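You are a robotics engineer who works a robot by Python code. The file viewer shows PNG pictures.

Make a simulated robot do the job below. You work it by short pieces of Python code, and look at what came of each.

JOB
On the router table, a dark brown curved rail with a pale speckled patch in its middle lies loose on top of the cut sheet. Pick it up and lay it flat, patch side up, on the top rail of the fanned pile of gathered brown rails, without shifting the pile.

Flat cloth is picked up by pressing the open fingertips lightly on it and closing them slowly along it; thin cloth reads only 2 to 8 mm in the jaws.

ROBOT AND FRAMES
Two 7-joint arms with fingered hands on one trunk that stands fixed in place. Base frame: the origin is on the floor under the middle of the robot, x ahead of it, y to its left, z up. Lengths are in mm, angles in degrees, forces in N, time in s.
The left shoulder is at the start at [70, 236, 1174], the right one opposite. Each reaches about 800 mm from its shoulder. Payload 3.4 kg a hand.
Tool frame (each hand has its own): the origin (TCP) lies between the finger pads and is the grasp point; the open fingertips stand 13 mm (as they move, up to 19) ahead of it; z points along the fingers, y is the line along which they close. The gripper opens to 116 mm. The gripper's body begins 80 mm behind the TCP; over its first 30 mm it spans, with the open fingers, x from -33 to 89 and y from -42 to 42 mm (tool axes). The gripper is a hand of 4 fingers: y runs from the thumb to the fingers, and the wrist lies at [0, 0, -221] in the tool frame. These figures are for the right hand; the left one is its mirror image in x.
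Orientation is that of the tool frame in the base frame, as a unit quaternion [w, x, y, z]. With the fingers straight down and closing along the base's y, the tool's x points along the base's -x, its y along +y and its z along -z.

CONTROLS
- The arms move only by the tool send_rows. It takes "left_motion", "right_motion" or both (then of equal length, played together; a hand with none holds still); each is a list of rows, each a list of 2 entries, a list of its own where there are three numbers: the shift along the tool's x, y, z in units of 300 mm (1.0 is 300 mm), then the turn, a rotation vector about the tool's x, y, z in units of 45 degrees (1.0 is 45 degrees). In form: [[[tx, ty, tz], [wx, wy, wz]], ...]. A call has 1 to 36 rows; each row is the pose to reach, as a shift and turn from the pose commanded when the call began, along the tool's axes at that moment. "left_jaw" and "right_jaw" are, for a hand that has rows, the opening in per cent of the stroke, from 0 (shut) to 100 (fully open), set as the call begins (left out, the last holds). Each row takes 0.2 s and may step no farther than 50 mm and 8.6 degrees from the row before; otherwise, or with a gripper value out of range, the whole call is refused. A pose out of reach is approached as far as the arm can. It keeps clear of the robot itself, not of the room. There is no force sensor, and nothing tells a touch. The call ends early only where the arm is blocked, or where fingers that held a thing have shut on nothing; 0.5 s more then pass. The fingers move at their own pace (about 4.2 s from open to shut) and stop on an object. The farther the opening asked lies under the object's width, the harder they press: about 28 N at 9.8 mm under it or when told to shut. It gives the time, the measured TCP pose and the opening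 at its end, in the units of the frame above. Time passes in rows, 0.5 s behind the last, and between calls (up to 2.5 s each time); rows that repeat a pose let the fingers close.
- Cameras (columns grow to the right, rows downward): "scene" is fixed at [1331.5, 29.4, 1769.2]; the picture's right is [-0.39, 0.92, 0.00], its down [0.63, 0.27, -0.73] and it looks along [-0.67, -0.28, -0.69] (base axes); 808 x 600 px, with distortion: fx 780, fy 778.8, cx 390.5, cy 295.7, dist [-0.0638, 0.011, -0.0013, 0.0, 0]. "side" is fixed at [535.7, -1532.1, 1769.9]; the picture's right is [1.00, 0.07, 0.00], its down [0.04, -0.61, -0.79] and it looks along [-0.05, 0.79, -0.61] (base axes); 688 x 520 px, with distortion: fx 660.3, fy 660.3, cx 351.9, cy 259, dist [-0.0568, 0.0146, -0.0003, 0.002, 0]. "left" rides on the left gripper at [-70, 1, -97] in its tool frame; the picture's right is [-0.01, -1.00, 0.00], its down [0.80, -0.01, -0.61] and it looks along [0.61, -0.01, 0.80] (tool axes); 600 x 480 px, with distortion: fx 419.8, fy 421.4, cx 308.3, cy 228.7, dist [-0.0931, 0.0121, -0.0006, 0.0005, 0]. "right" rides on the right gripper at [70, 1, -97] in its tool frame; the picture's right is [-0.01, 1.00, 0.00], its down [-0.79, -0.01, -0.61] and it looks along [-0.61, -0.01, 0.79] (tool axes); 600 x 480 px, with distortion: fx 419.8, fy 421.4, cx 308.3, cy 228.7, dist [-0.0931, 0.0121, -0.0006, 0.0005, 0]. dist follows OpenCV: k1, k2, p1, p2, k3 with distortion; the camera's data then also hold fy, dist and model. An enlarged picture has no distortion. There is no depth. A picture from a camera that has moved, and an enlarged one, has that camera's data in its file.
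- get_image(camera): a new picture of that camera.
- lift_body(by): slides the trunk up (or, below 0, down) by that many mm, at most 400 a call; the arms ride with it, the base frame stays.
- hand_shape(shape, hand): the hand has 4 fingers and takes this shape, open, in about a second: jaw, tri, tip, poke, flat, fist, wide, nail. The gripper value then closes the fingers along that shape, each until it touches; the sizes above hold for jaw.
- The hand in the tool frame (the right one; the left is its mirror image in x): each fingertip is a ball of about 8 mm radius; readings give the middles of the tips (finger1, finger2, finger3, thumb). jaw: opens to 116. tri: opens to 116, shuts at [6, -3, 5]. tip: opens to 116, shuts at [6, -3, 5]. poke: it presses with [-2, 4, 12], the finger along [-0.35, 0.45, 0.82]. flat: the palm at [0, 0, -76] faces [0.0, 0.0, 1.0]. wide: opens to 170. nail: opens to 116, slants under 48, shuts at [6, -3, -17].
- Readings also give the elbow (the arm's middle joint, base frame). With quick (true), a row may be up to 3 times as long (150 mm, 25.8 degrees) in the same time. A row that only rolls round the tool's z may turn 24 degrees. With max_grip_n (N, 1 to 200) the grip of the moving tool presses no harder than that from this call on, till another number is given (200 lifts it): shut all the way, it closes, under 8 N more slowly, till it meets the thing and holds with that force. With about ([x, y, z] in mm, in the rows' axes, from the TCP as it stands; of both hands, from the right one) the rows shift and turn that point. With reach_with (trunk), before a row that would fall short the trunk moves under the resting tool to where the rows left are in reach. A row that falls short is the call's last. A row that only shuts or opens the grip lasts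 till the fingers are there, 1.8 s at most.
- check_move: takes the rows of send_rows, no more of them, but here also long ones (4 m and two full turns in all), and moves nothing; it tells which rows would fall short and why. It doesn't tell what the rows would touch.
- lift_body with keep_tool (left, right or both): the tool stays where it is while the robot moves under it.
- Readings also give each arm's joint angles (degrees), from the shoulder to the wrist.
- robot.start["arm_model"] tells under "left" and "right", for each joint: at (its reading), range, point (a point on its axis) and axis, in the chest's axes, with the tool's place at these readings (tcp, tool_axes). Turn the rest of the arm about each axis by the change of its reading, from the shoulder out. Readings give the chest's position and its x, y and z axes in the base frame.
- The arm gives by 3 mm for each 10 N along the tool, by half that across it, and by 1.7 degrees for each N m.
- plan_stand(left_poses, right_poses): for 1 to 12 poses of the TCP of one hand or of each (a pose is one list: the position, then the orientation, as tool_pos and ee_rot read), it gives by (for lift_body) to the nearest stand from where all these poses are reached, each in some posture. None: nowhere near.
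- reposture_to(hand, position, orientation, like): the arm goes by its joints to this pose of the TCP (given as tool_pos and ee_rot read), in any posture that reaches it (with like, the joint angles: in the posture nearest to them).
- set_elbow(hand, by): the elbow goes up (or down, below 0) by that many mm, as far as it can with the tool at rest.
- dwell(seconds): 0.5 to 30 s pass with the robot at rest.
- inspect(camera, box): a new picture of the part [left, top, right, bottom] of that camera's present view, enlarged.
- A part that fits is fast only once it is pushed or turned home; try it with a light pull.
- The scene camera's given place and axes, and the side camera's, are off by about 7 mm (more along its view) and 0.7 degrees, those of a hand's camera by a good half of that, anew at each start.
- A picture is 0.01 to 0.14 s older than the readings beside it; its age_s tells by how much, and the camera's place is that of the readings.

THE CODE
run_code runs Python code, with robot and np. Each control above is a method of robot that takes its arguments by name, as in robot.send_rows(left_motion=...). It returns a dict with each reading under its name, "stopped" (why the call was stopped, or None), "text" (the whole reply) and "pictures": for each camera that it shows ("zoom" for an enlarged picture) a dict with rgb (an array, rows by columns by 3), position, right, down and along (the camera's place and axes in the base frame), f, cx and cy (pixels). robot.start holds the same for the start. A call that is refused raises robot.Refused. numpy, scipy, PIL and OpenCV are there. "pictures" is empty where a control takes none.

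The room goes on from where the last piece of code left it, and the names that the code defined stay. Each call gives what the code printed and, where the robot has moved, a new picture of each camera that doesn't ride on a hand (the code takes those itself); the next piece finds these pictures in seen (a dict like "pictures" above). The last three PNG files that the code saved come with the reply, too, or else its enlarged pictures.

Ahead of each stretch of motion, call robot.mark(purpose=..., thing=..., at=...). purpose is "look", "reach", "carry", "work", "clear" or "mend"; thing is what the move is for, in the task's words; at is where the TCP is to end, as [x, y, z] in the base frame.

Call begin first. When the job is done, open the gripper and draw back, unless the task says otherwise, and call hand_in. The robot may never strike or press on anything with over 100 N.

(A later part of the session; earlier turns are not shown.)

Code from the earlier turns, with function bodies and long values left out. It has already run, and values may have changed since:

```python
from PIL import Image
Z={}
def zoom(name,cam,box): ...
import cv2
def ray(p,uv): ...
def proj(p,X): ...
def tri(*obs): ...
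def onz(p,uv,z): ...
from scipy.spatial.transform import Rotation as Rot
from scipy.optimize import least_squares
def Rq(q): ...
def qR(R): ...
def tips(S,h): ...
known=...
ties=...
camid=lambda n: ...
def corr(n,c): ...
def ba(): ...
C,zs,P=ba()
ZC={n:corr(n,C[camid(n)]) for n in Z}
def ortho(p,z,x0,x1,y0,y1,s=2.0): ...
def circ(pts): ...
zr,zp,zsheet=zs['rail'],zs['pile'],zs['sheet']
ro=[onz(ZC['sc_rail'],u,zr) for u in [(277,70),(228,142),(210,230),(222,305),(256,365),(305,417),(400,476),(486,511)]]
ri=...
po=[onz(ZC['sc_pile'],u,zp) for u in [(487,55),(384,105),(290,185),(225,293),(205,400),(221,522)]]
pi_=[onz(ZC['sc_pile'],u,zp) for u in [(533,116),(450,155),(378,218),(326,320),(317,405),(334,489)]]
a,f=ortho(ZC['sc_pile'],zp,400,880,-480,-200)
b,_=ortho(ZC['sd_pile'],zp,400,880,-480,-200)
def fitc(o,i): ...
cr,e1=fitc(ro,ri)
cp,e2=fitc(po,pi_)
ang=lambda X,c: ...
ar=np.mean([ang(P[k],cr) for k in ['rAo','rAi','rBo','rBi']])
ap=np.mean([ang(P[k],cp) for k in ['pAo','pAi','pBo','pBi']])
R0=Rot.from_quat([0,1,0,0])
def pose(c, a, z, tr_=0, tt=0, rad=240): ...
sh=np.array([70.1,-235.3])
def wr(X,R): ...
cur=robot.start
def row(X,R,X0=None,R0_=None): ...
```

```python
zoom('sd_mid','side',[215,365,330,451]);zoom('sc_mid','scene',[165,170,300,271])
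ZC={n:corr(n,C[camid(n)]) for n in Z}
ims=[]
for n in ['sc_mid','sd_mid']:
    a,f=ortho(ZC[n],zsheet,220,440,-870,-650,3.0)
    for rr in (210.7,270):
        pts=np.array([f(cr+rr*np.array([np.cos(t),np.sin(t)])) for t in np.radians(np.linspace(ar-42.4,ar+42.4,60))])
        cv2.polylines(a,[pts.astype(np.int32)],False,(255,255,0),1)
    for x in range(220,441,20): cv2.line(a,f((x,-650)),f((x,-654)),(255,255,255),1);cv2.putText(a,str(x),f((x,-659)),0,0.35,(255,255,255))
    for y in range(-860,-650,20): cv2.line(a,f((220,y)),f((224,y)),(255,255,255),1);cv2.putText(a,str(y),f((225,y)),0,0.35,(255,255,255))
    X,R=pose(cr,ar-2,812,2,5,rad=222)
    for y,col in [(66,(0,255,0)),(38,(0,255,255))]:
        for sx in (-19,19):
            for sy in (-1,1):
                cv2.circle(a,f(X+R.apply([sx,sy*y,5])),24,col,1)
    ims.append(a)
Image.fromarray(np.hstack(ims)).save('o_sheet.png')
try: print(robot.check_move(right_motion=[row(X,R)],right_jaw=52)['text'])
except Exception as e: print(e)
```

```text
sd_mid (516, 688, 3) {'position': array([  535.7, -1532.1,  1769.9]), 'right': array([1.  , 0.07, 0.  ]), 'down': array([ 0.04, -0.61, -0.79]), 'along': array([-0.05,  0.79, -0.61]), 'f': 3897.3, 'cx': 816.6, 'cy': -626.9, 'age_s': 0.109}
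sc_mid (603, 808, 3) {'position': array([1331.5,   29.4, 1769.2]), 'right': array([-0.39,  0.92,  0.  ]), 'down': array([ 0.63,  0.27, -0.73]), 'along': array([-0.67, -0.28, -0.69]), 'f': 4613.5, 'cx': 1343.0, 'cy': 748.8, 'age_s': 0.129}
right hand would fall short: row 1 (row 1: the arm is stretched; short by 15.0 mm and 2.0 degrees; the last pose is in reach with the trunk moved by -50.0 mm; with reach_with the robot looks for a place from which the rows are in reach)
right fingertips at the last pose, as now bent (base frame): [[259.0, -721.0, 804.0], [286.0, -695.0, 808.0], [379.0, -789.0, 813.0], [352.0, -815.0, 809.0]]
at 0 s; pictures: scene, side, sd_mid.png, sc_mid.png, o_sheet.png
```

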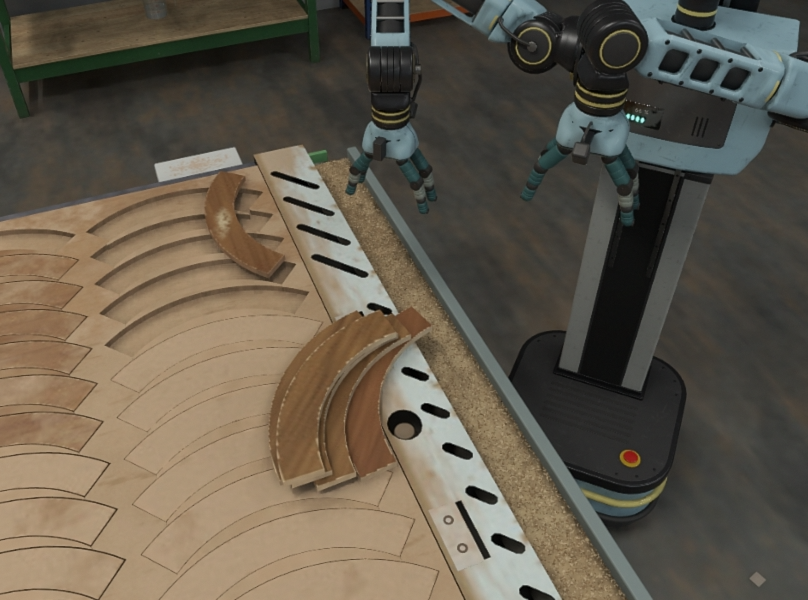

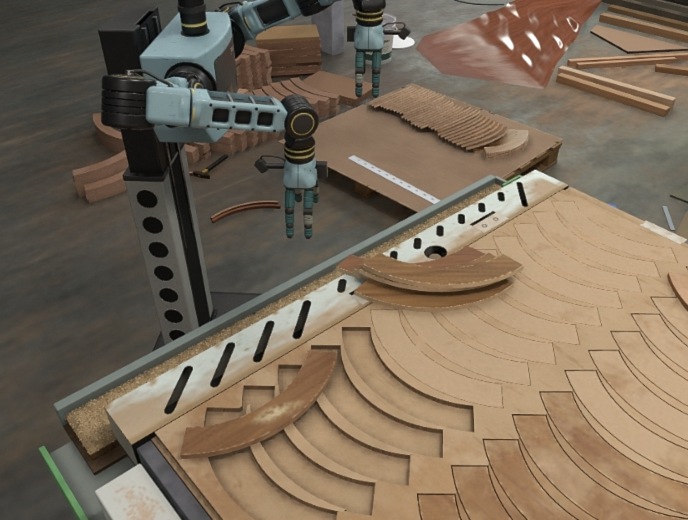

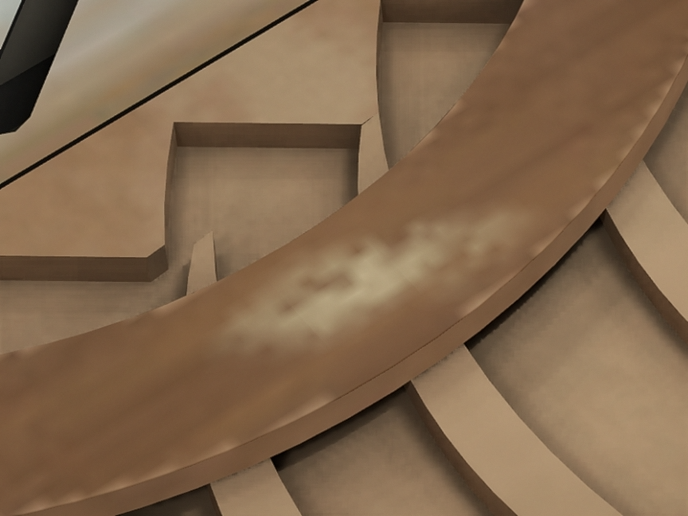

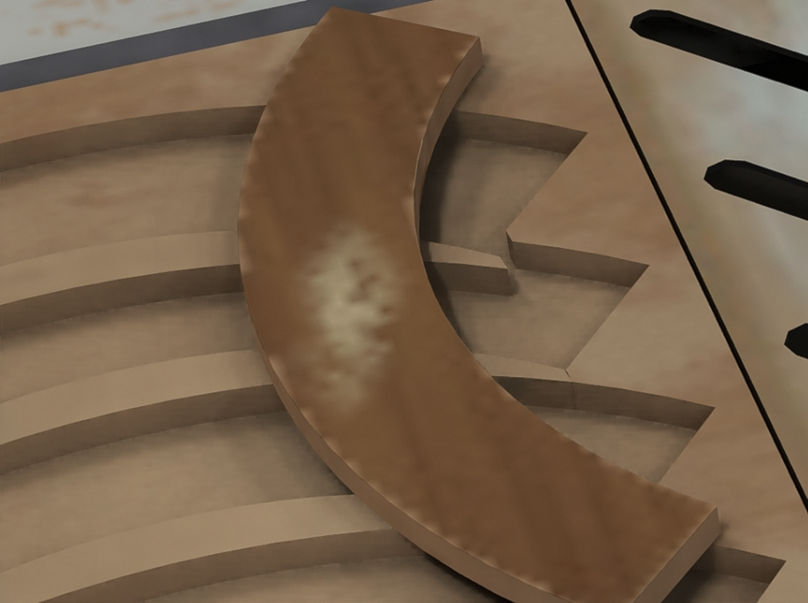

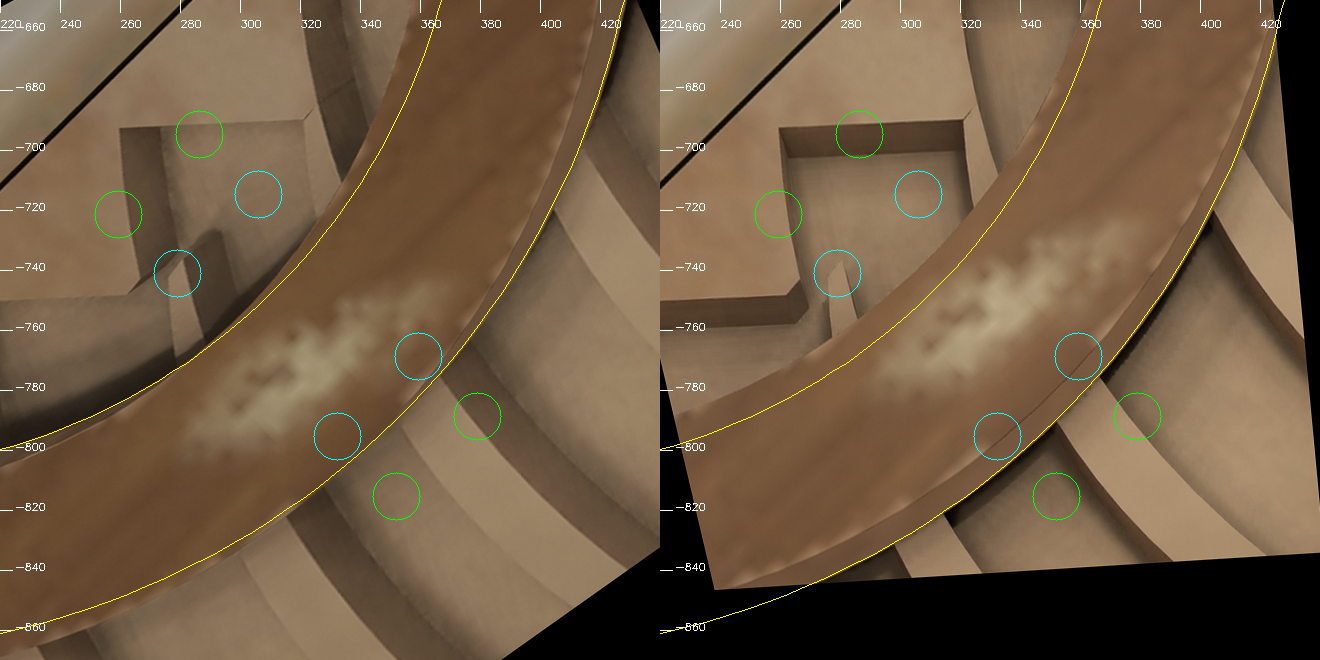

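```python
from scipy.spatial.transform import Slerp
def now(): return np.array(cur['right_tool_pos'],float),Rq(cur['right_ee_rot'])
def show(r):
    global cur;cur=r
    X,R=now()
    print('stopped',r['stopped'],'t',r['time_s'],'pos',X,'rot(zxy)',(R*R0.inv()).as_euler('ZXY',degrees=True),'w',r['right_width'])
    print(' tips',r['right_fingertips'],'\n base',tips(r,'right').round(1).tolist(),'\n q',r['right_joint angles'],'chest',r['chest position'])
def line(X1,R1,n):
    X0,Ra=now();s=np.linspace(0,1,n+1)[1:];s=s*s*(3-2*s)
    sl=Slerp([0,1],Rot.concatenate([Ra,R1]))
    return [row(X0+(X1-X0)*u,sl(u)) for u in s]
PHI=-5.5
Xg,Rg=pose(cr,ar+PHI,818,1,0,rad=220)
Xp,Rp=pose(cp,ap+PHI-2,866,1,0,rad=239)
print(Xg,np.linalg.norm(wr(Xg,Rg)[:2]-sh),Xp,np.linalg.norm(wr(Xp,Rp)[:2]-sh))
robot.mark(purpose='reach',thing='dark brown curved rail with the pale patch',at=[float(v) for v in Xg])
show(robot.lift_body(by=-100))
rows=line(Xg+[0,0,22],Rg,14)
print(robot.check_move(right_motion=rows)['text'])
```

```text
[ 307.47 -762.78  818.  ] 574.7401718523449 [ 624.38 -390.23  866.  ] 574.8482453906876
stopped None t 1.9 pos [ 348.9 -394.4  900. ] rot(zxy) [-0.    0.11  0.11] w 115.9
 tips [[19.0, 66.5, 5.4], [-18.6, 65.7, 5.4], [-18.7, -65.8, 4.7], [18.7, -65.2, 5.0]] 
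 base [[329.9, -327.9, 894.8], [367.5, -328.7, 894.7], [367.6, -460.2, 895.1], [330.2, -459.6, 894.9]] 
 q [16.5, 116.0, -19.1, 124.1, -69.5, 75.7, 113.4] chest [1.9, -2.6, 1073.9]
every row is in reach
right fingertips at the last pose, as now bent (base frame): [[250.0, -725.0, 835.0], [279.0, -700.0, 835.0], [365.0, -799.0, 838.0], [337.0, -824.0, 838.0]]
at 2 s; pictures: scene, side
```

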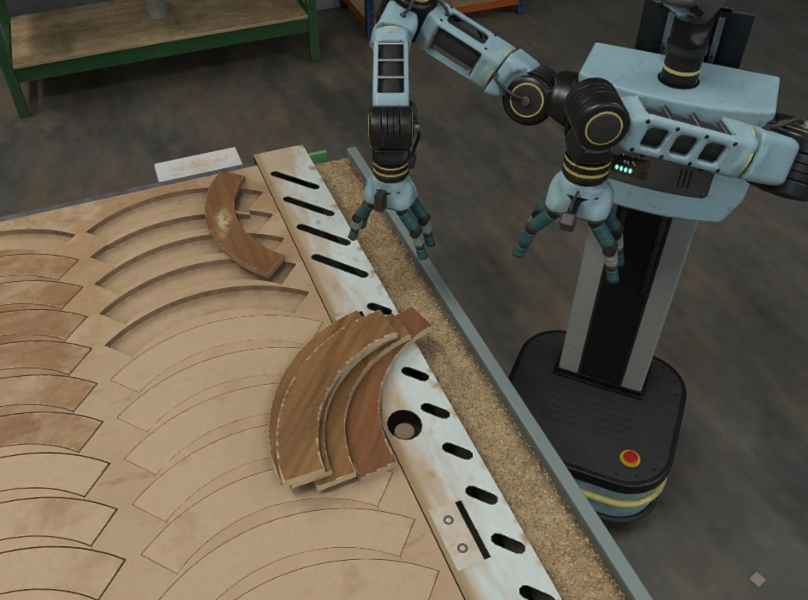

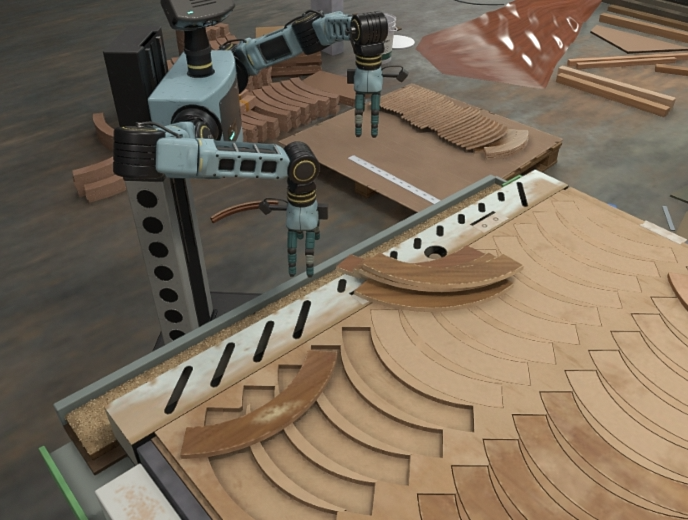

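```python
def zoom(name,cam,box,save=True):
    p=robot.inspect(camera=cam,box=box)['pictures']['zoom']; Z[name]=p
    if save: Image.fromarray(p['rgb']).save(name+'.png')
    return p
zoom('sc_rh1','scene',[330,180,460,278],False);zoom('sd_rh1','side',[245,205,360,290],False);S1=cur
show(robot.send_rows(right_motion=rows));S2=cur
def overlay(n,S,extra=[]):
    p=corr(n,C[camid(n)]);im=p['rgb'].copy()
    for X in tips(S,'right'):
        uv=proj(p,X)[0];r=8*p['f']/((X-p['position'])@p['along'])
        cv2.circle(im,(int(uv[0]*16),int(uv[1]*16)),int(r*16),(255,255,0),1,cv2.LINE_AA,4);print(n,uv,round(r,1))
    for pts in extra:
        cv2.polylines(im,[(proj(p,pts)*16).astype(np.int32)],True,(0,255,0),1,cv2.LINE_AA,4)
    Image.fromarray(im).save(n+'_o.png')
zoom('sc_g','scene',[170,155,300,253],False);zoom('sd_g','side',[215,355,330,441],False)
overlay('sc_g',S2);overlay('sd_g',S2)
p=robot.get_image(camera='right')['pictures']['right']; Z['r2']=p;Image.fromarray(p['rgb']).save('r2.png')
```

```text
stopped None t 5.3 pos [ 308.4 -763.6  840.8] rot(zxy) [41.22 -1.13 -0.07] w 115.9
 tips [[19.0, 66.5, 5.4], [-18.6, 65.7, 5.4], [-18.7, -65.8, 4.7], [18.7, -65.2, 5.0]] 
 base [[250.4, -726.2, 834.1], [279.2, -702.0, 834.1], [365.9, -800.8, 837.4], [337.4, -825.0, 837.1]] 
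 q [50.2, 76.6, -22.7, 29.7, -118.7, 94.6, -4.8] chest [2.0, -2.9, 1074.3]
sc_g [555.43 239.6 ] 24.1
sc_g [574.84 304.62] 24.5
sc_g [167.19 371.56] 25.0
sc_g [153.92 305.27] 24.6
sd_g [111.12 186.34] 25.5
sd_g [216.35 132.43] 25.1
sd_g [441.62 388.93] 27.0
sd_g [333.04 451.52] 27.4
at 5 s; pictures: scene, side, sc_g_o.png, sd_g_o.png, r2.png
```

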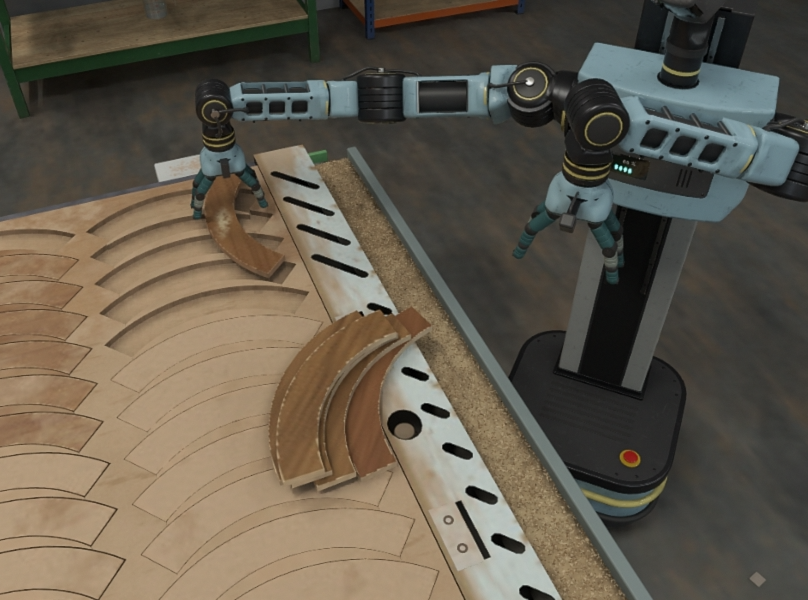

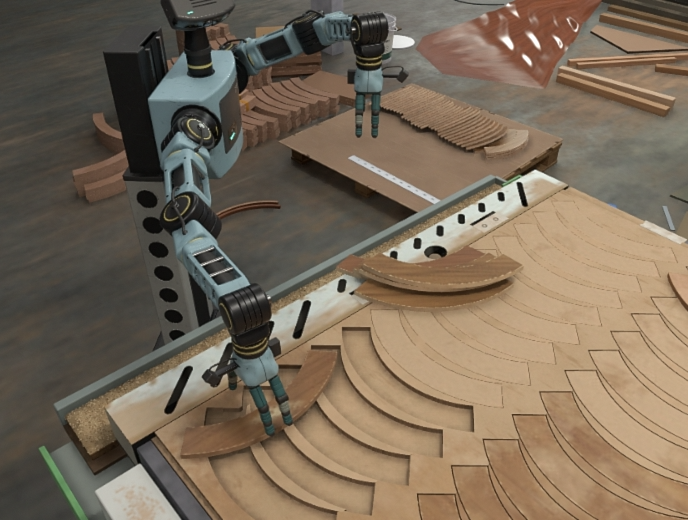

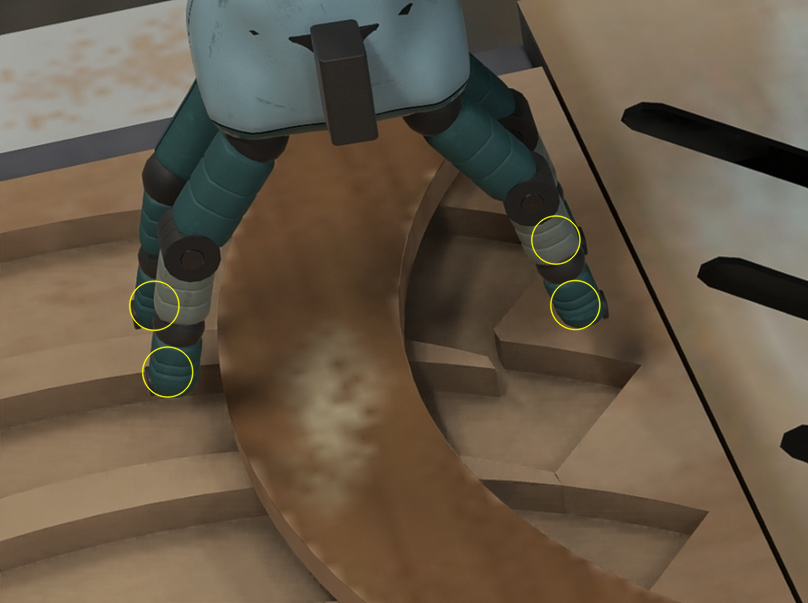

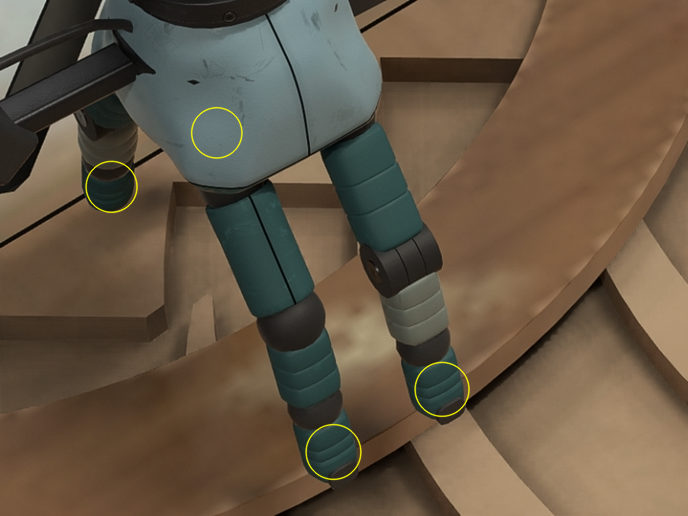

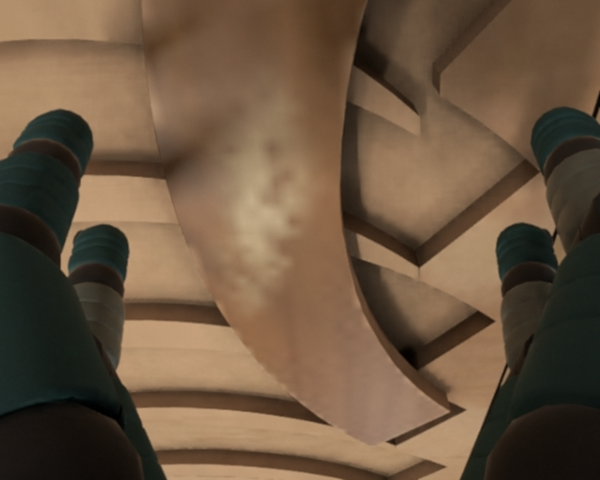

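```python
t2=tips(S2,'right')
known+=[('sd_g',(440,394),t2[2]),('sd_g',(331,457),t2[3]),('sd_g',(110,187),t2[0]),('sc_g',(172,370),t2[2]),('sc_g',(577,304),t2[1]),('sc_g',(157,304),t2[3])]
for k,uv in {'s2':(539,171),'s3':(495,321),'s4':(466,410),'s5':(446,466),'rBi':(449,409),'rBo':(371,445)}.items():
    print(k,proj(corr('r2',C[2]),P[k])[0],proj(Z['r2'],P[k])[0],uv);ties[k][1].append(('r2',uv))
C,zs,P=ba();print(C,zs)
for k,v in P.items():print(k,v)
def outline(c,a,z,half=42.4):
    t=np.radians(np.linspace(a-half,a+half,50));u=np.c_[np.cos(t),np.sin(t)]
    return np.c_[np.r_[c+270*u,c+210.7*u[::-1]],np.full(100,z)]
overlay('r2',S2,[outline(cr,ar+12,zs['rail'],30.4)]);overlay('sc_rh1',S1);overlay('sd_rh1',S1)
```

```text
s2 [539.08 171.64] [533.24 174.83] (539, 171)
s3 [496.17 321.13] [491.84 318.35] (495, 321)
s4 [468.13 409.66] [464.57 404.56] (466, 410)
s5 [449.08 466.87] [445.9  460.85] (446, 466)
rBi [451.54 410.1 ] [448.42 404.76] (449, 409)
rBo [374.97 446.14] [373.8 440.1] (371, 445)
rms 0.7476657359230867 max 2.473089546574892 sd [0.55 0.53 0.59 0.49 0.74 0.68 0.73 0.67]
[[ 0.26  2.41  3.45  0.17 -0.39 -0.51]
 [-4.16 -1.12 -1.13 -0.27 -0.24  0.16]
 [ 2.35  1.88  5.87  0.3  -0.31  0.02]] {'pile': np.float64(846.5385591475404), 'rail': np.float64(810.2231734449448), 'red': np.float64(810.3215738065456), 'sheet': np.float64(799.2096879434365)}
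rAo [ 184.67 -866.66  810.22]
rAi [ 179.44 -807.43  810.22]
rBi [ 375.04 -601.57  810.22]
rBo [ 434.25 -602.71  810.22]
pAo [ 472.94 -359.66  846.54]
pAi [ 510.82 -313.55  846.54]
pBi [ 795.13 -302.16  846.54]
pBo [ 836.47 -343.36  846.54]
s1 [ 201.74 -751.94  799.21]
s2 [ 260.14 -692.94  799.21]
s3 [ 319.4  -634.2   799.21]
s4 [ 378.61 -575.74  799.21]
s5 [ 437.62 -517.23  799.21]
s6 [ 496.67 -458.26  799.21]
q1 [ 409.42 -328.32  810.32]
q2 [ 441.64 -276.94  810.32]
q3 [ 719.78 -224.    810.32]
r2 [555.94 138.56] 31.5
r2 [514.6  248.96] 26.0
r2 [ 99.43 253.71] 25.8
r2 [ 60.04 145.71] 31.1
sc_rh1 [616.56 387.88] 28.0
sc_rh1 [565.16 465.39] 28.5
sc_rh1 [142.11 346.57] 27.7
sc_rh1 [198.74 274.25] 27.2
sd_rh1 [332.34 191.26] 21.0
sd_rh1 [430.47 196.14] 21.1
sd_rh1 [390.35 413.1 ] 22.6
sd_rh1 [285.51 408.48] 22.6
at 5 s; pictures: r2_o.png, sc_rh1_o.png, sd_rh1_o.png
```

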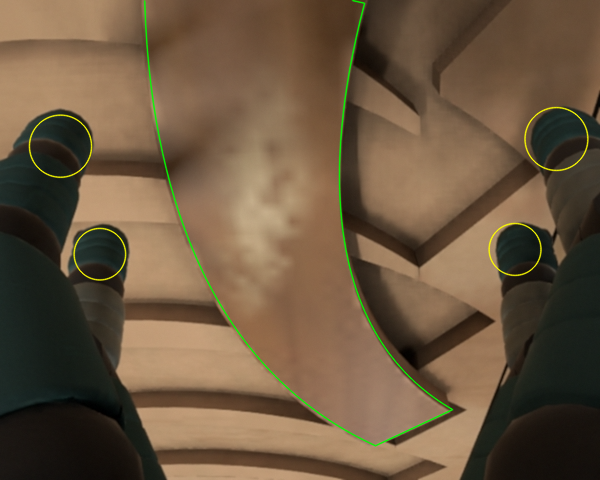

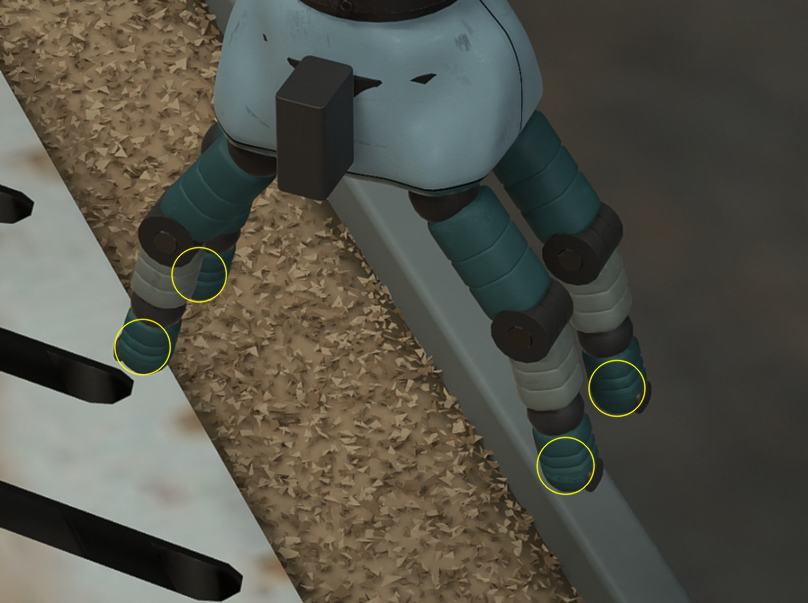

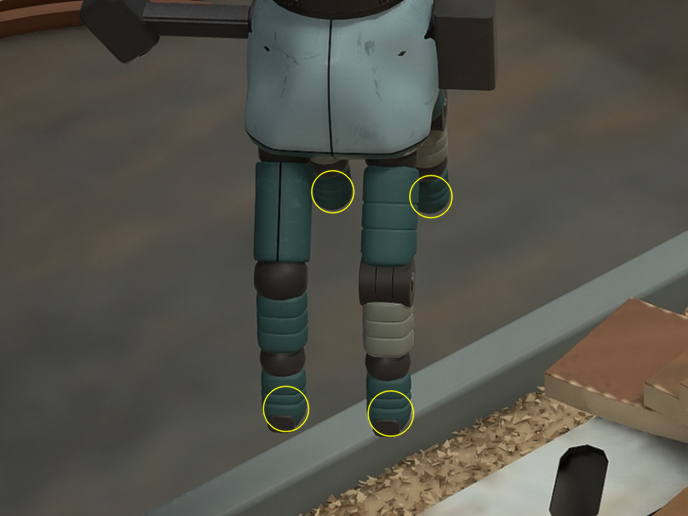

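```python
Xg=np.array([308.6,-763.8,817.0])
show(robot.send_rows(right_motion=line(Xg,Rg,5),right_jaw=93,max_grip_n=20));S3=cur
zoom('sc_g3','scene',[170,155,300,253],False);zoom('sd_g3','side',[215,365,330,451],False)
overlay('sc_g3',S3);overlay('sd_g3',S3)
p=robot.get_image(camera='right')['pictures']['right']; Z['r3']=p;overlay('r3',S3,[outline(cr,ar+8,zs['rail'],34.4)])
```

```text
stopped None t 7.0 pos [ 309.8 -763.5  816.4] rot(zxy) [41.11 -0.94  0.11] w 107.5
 tips [[19.3, 61.6, 4.1], [-19.7, 60.2, 4.7], [-18.9, -63.1, 4.1], [18.8, -62.6, 5.5]] 
 base [[254.8, -729.8, 811.3], [285.1, -705.3, 810.7], [365.6, -798.7, 813.3], [336.8, -823.1, 812.0]] 
 q [47.5, 75.2, -22.8, 27.9, -117.3, 91.6, -5.1] chest [2.1, -2.7, 1074.3]
sc_g3 [549.05 299.33] 23.9
sc_g3 [567.04 369.27] 24.3
sc_g3 [188.49 431.38] 24.7
sc_g3 [175.37 366.72] 24.3
sd_g3 [129.24 184.81] 25.2
sd_g3 [238.19 131.48] 24.9
sd_g3 [444.56 375.45] 26.5
sd_g3 [337.25 440.29] 26.9
r3 [534.06 146.37] 31.5
r3 [492.18 258.13] 25.7
r3 [104.81 260.72] 25.6
r3 [ 67.38 151.59] 30.7
at 7 s; pictures: scene, side, sc_g3_o.png, sd_g3_o.png, r3_o.png
```

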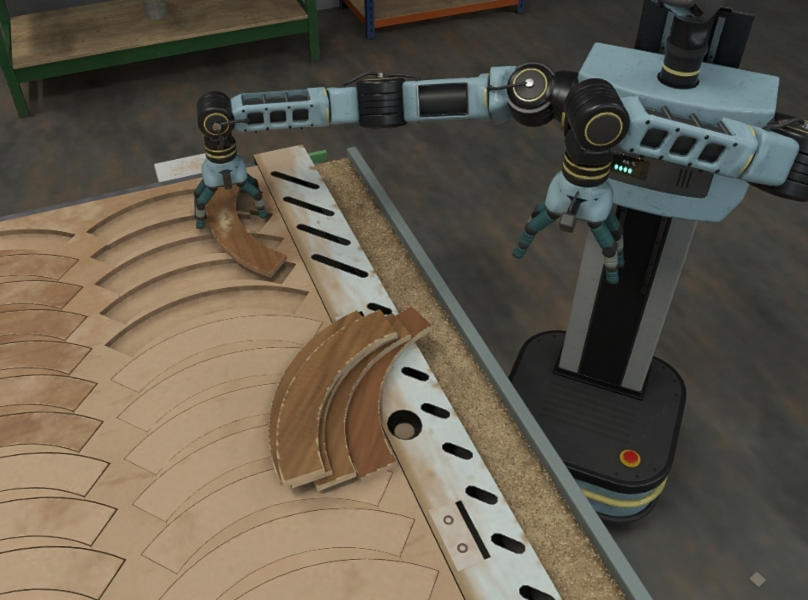

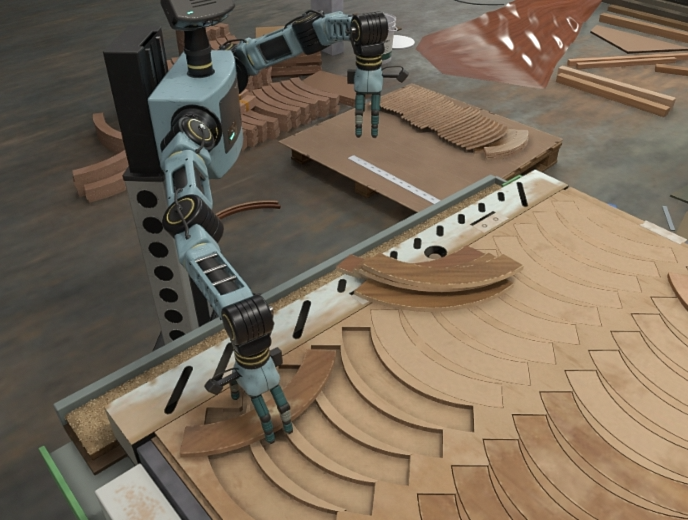

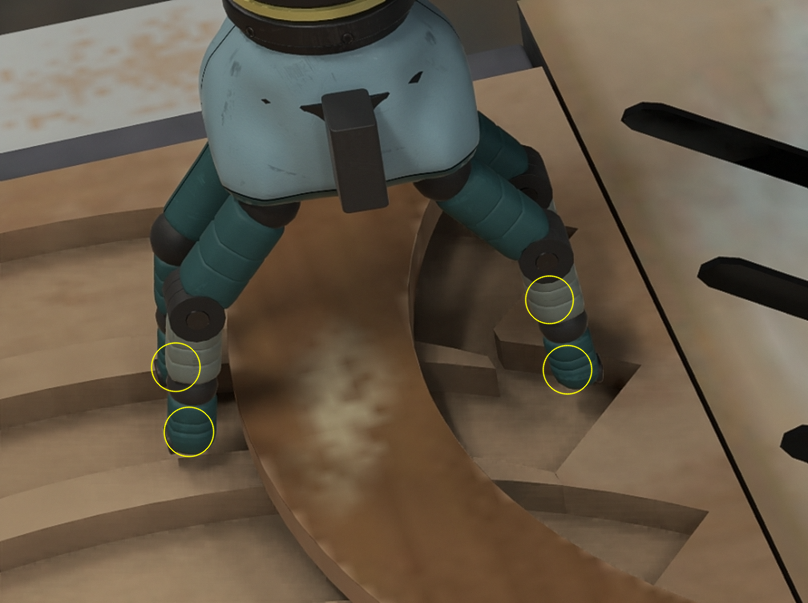

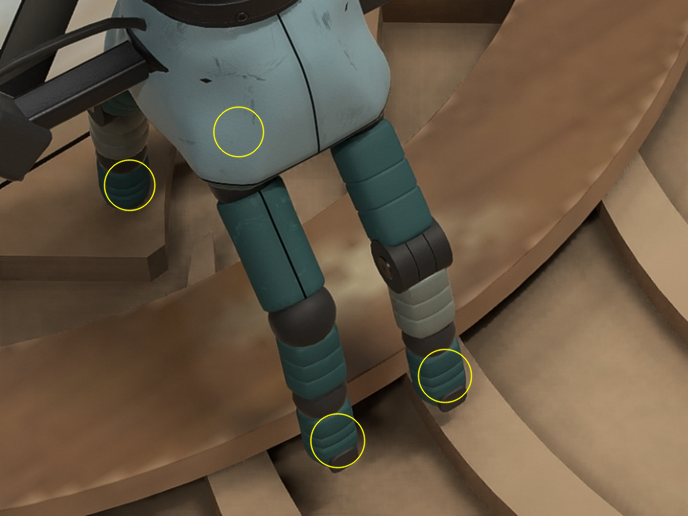

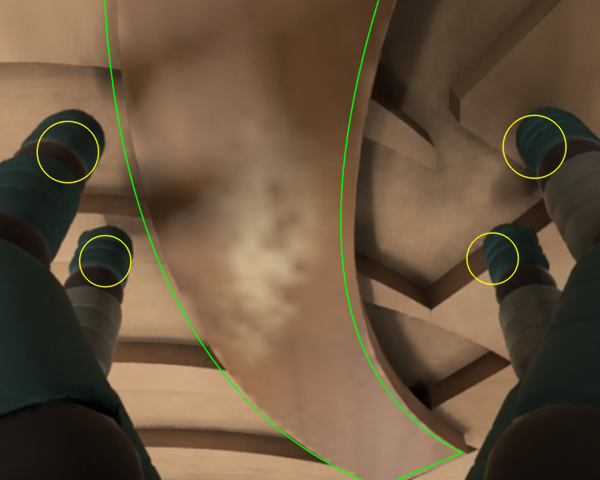

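```python
print(S3['text'])
zoom('sc_rail3','scene',[170,155,330,295],False);zoom('sd_rail3','side',[170,335,350,470],False)
def cmp(a,b,name):
    A=Z[a]['rgb'].astype(float).mean(2);B=Z[b]['rgb'].astype(float).mean(2)
    Image.fromarray(np.clip(np.stack([A,B,B],2)*1.5,0,255).astype(np.uint8)).save(name)
cmp('sc_rail','sc_rail3','c1.png');cmp('sd_rail','sd_rail3','c2.png')
zoom('r3z','right',[0,60,260,320])
```

```text
time_s: 7.0
left_tool_pos: [470.0, -71.6, 1063.3]
left_ee_rot: [-0.001, -0.001, 1.0, 0.0]
left_width: 115.9
left_shape: jaw
left_fingertips: [[-19.2, 66.2, 4.8], [19.6, 65.1, 5.1], [18.7, -66.2, 4.7], [-19.6, -66.3, 5.2]]
left_joint angles: [115.1, -6.9, -84.7, 52.1, -70.9, 106.5, -27.0]
left_elbow: [312.2, 173.8, 1189.9]
right_tool_pos: [309.8, -763.5, 816.4]
right_ee_rot: [0.002, -0.351, 0.936, -0.008]
right_width: 107.5
right_shape: jaw
right_fingertips: [[19.3, 61.6, 4.1], [-19.7, 60.2, 4.7], [-18.9, -63.1, 4.1], [18.8, -62.6, 5.5]]
right_joint angles: [47.5, 75.2, -22.8, 27.9, -117.3, 91.6, -5.1]
right_elbow: [145.5, -498.1, 1040.1]
right joints allow a turn about the tool's z of: [180.0, -160.0]
trunk travel left (down, up): [-581.0, 359.0]
chest position: [2.1, -2.7, 1074.3]
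chest axes: [[1.0, 0.0, -0.0023], [0.0, 1.0, 0.0024], [0.0023, -0.0024, 1.0]]
at 7 s; pictures: c1.png, c2.png, r3z.png
```

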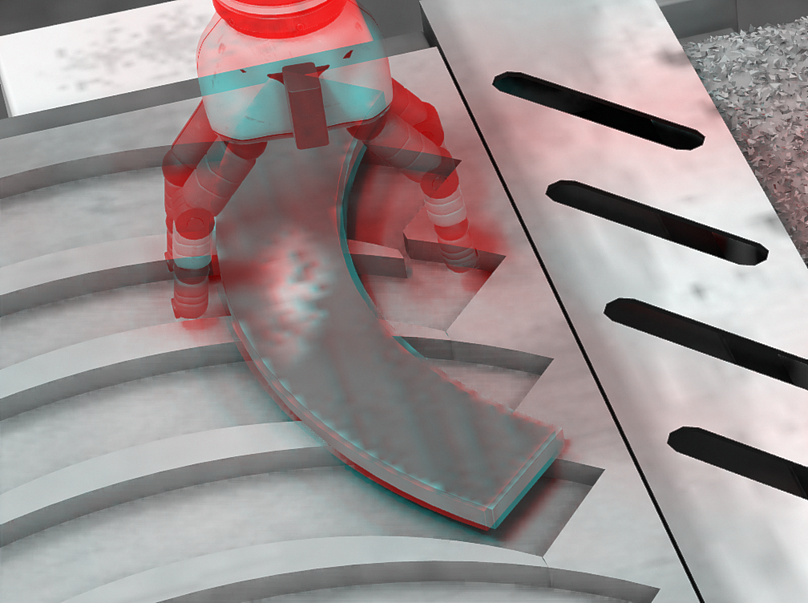

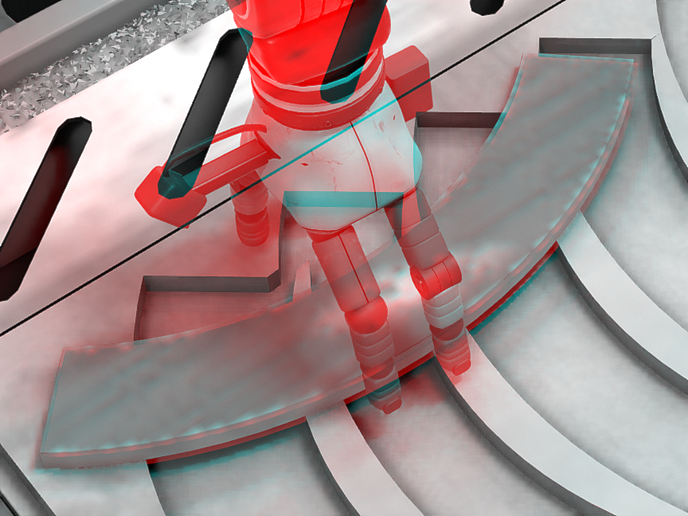

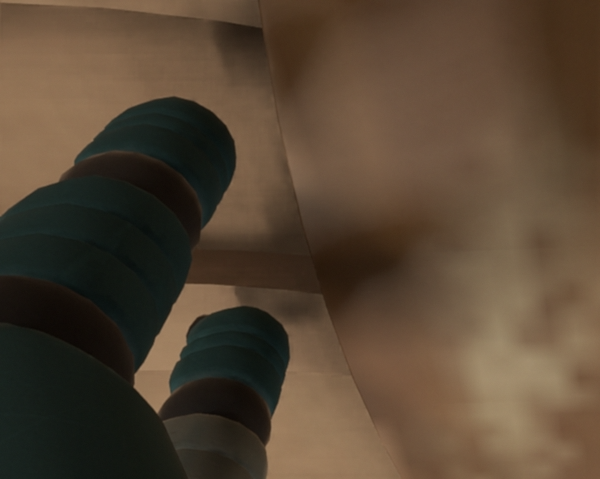

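```python
_,Rg=pose(cr,ar+PHI,812,0.2)
Xg=np.array([307.2,-760.9,811.8])
robot.mark(purpose='reach',thing='dark brown curved rail with the pale patch',at=[float(v) for v in Xg])
rows=line(Xg,Rg,3);rows+= [rows[-1]]*9
show(robot.send_rows(right_motion=rows,right_jaw=0,max_grip_n=20));S4=cur
zoom('sc_g4','scene',[170,155,300,253],False);zoom('sd_g4','side',[215,365,330,451],False)
overlay('sc_g4',S4);overlay('sd_g4',S4)
p=robot.get_image(camera='right')['pictures']['right']; Z['r4']=p;Image.fromarray(p['rgb']).save('r4.png')
```

```text
stopped None t 10.1 pos [ 307.2 -762.   812.3] rot(zxy) [41.22 -0.25 -0.03] w 75.9
 tips [[19.1, 33.2, 3.6], [-19.1, 21.3, 5.0], [-19.5, -55.2, 4.5], [18.8, -54.5, 4.7]] 
 base [[271.0, -749.6, 808.5], [307.5, -733.4, 807.2], [358.3, -790.7, 808.1], [329.0, -815.4, 807.8]] 
 q [45.9, 75.4, -22.4, 28.2, -116.2, 91.7, -4.9] chest [2.1, -2.8, 1074.3]
sc_g4 [473.92 318.44] 23.9
sc_g4 [458.97 394.98] 24.3
sc_g4 [224.63 437.46] 24.6
sc_g4 [210.59 369.11] 24.2
sd_g4 [168.23 242.16] 25.5
sd_g4 [293.08 210.27] 25.3
sd_g4 [425.51 363.76] 26.3
sd_g4 [316.56 426.23] 26.7
at 10 s; pictures: scene, side, sc_g4_o.png, sd_g4_o.png, r4.png
```

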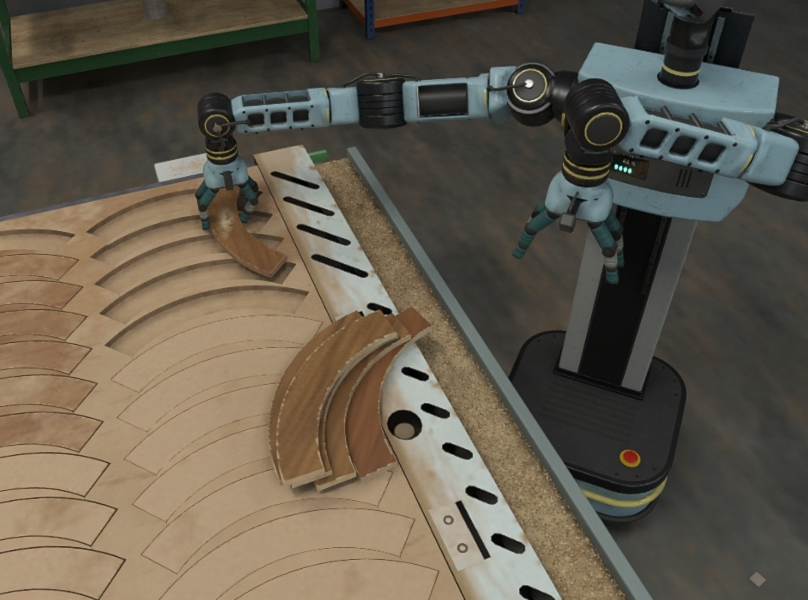

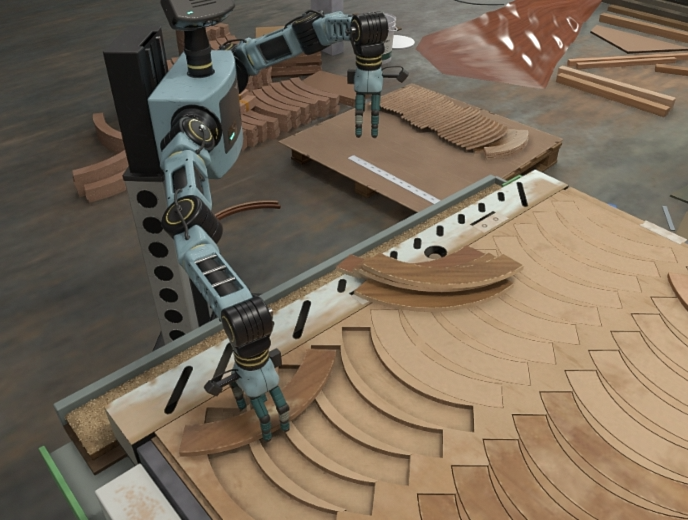

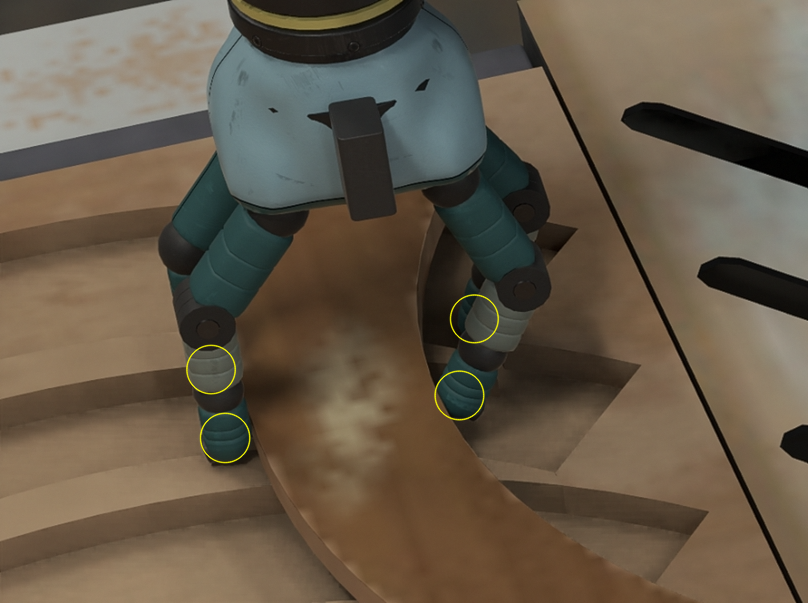

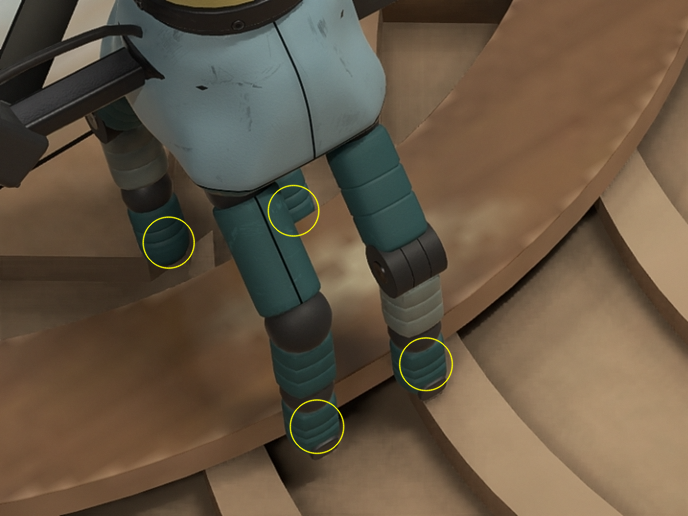

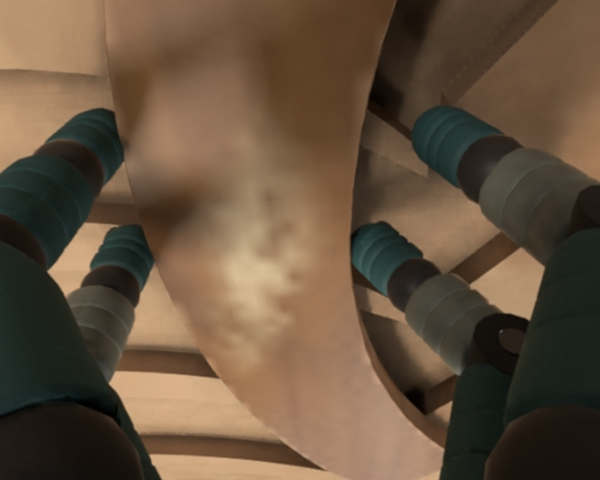

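```python
X,R=now()
robot.mark(purpose='carry',thing='dark brown curved rail with the pale patch',at=[float(Xp[0]),float(Xp[1]+16),861.0])
rows=line(X+[0,0,2.0],R,2);rows+=[rows[-1]]*3
show(robot.send_rows(right_motion=rows,right_jaw=0));S5=cur
zoom('sc_g5','scene',[170,155,300,253]);zoom('sd_g5','side',[170,335,350,470])
p=robot.get_image(camera='right')['pictures']['right']; Z['r5']=p;Image.fromarray(p['rgb']).save('r5.png')
```

```text
stopped None t 11.8 pos [ 306.  -762.4  811.8] rot(zxy) [41.22 -0.25 -0.03] w 66.9
 tips [[18.7, 20.6, 2.3], [-18.7, 19.7, 3.8], [-18.9, -51.2, 5.9], [19.3, -48.7, 4.6]] 
 base [[278.4, -759.2, 809.4], [307.1, -735.3, 807.9], [354.0, -788.5, 806.1], [323.6, -811.8, 807.4]] 
 q [46.2, 75.4, -22.5, 28.1, -116.4, 91.7, -5.0] chest [2.2, -3.2, 1074.3]
at 12 s; pictures: scene, side, sc_g5.png, sd_g5.png, r5.png
```

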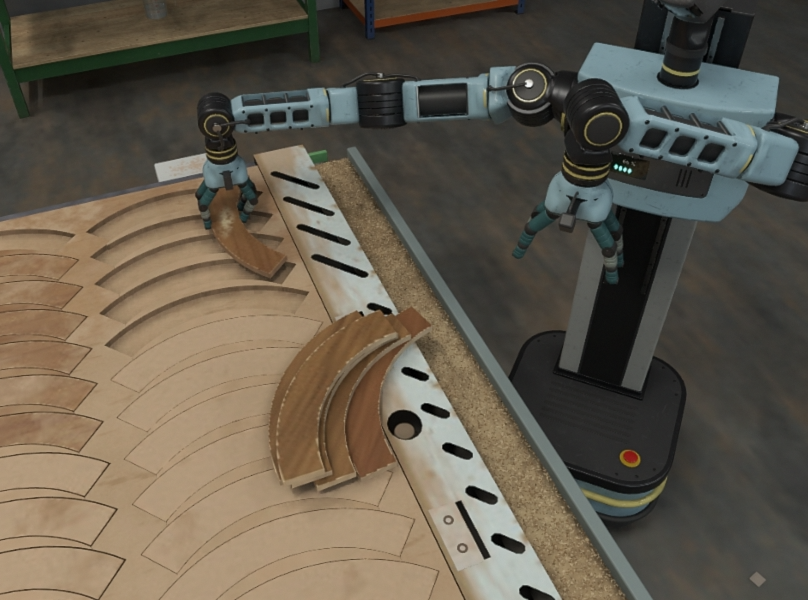

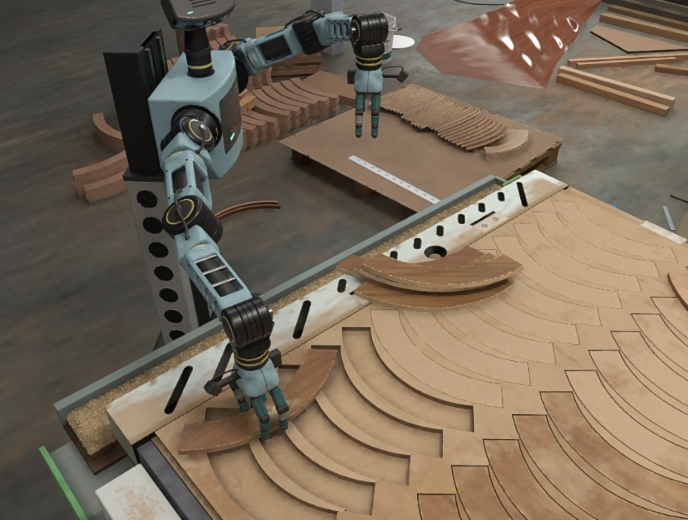

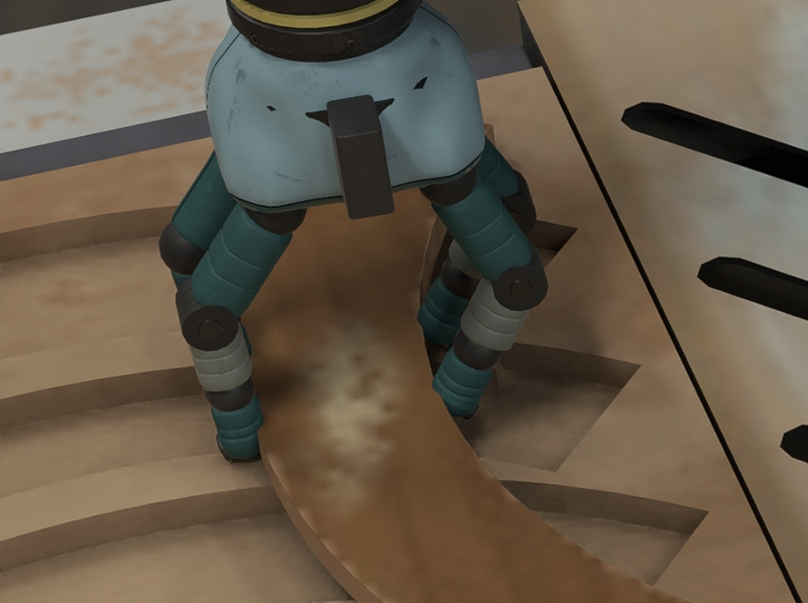

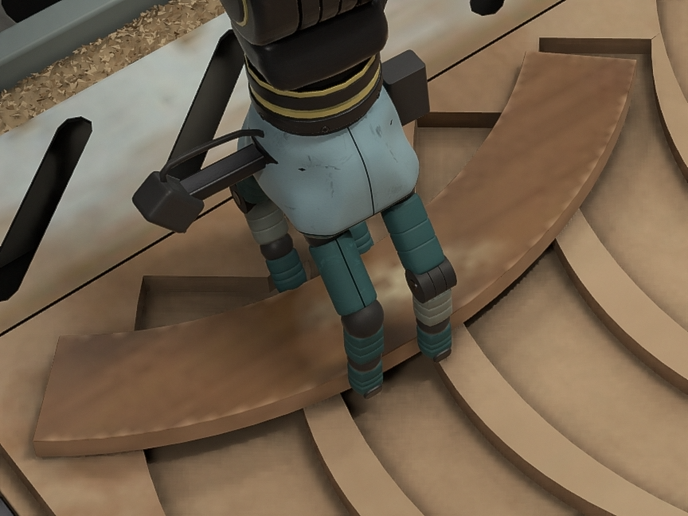

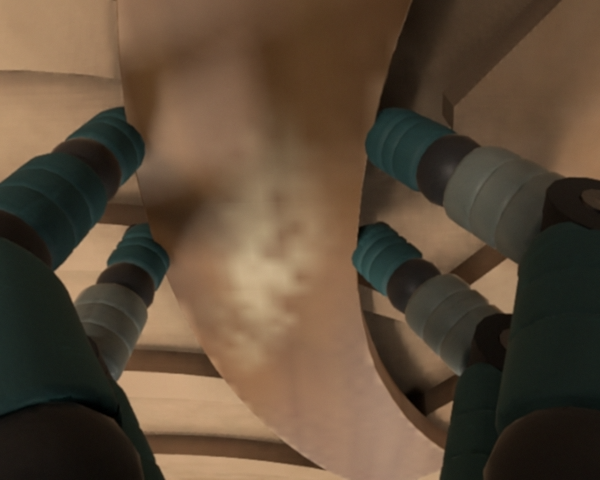

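```python
def bez(pts,R1,n,rdelay=0.0):
    X0,Ra=now();pts=[X0]+[np.array(p,float) for p in pts]
    s=np.linspace(0,1,n+1)[1:];s=s*s*(3-2*s);sl=Slerp([0,1],Rot.concatenate([Ra,R1]));out=[]
    for u in s:
        q=np.array(pts)
        while len(q)>1:q=q[:-1]*(1-u)+q[1:]*u
        out.append(row(q[0],sl(min(1,u**(1+rdelay)))))
    return out
X,R=now()
R1=Rot.from_euler('z',35,degrees=True)*R0
rows=bez([X+[0,0,35],X+[0,0,62],[350,-705,885]],R1,9,rdelay=2)
print(robot.check_move(right_motion=rows)['text'])
show(robot.send_rows(right_motion=rows));S6=cur
zoom('sc_6','scene',[175,140,345,290]);zoom('sd_6','side',[185,295,385,445])
p=robot.get_image(camera='right')['pictures']['right']; Z['r6']=p;Image.fromarray(p['rgb']).save('r6.png')
```

```text
every row is in reach
right fingertips at the last pose, as now bent (base frame): [[322.0, -696.0, 886.0], [354.0, -676.0, 884.0], [394.0, -734.0, 882.0], [362.0, -754.0, 883.0]]
stopped None t 14.9 pos [ 351.  -704.   889.3] rot(zxy) [34.55  0.18 -0.18] w 66.2
 tips [[19.4, 21.4, 3.6], [-18.7, 19.0, 4.6], [-19.6, -50.5, 5.9], [19.3, -48.7, 4.6]] 
 base [[322.9, -697.4, 885.7], [355.6, -677.7, 884.8], [395.8, -734.5, 883.3], [362.7, -755.0, 884.5]] 
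 q [40.1, 82.7, -20.4, 52.6, -106.7, 101.9, 19.9] chest [2.3, -3.1, 1074.3]
at 15 s; pictures: scene, side, sc_6.png, sd_6.png, r6.png
```

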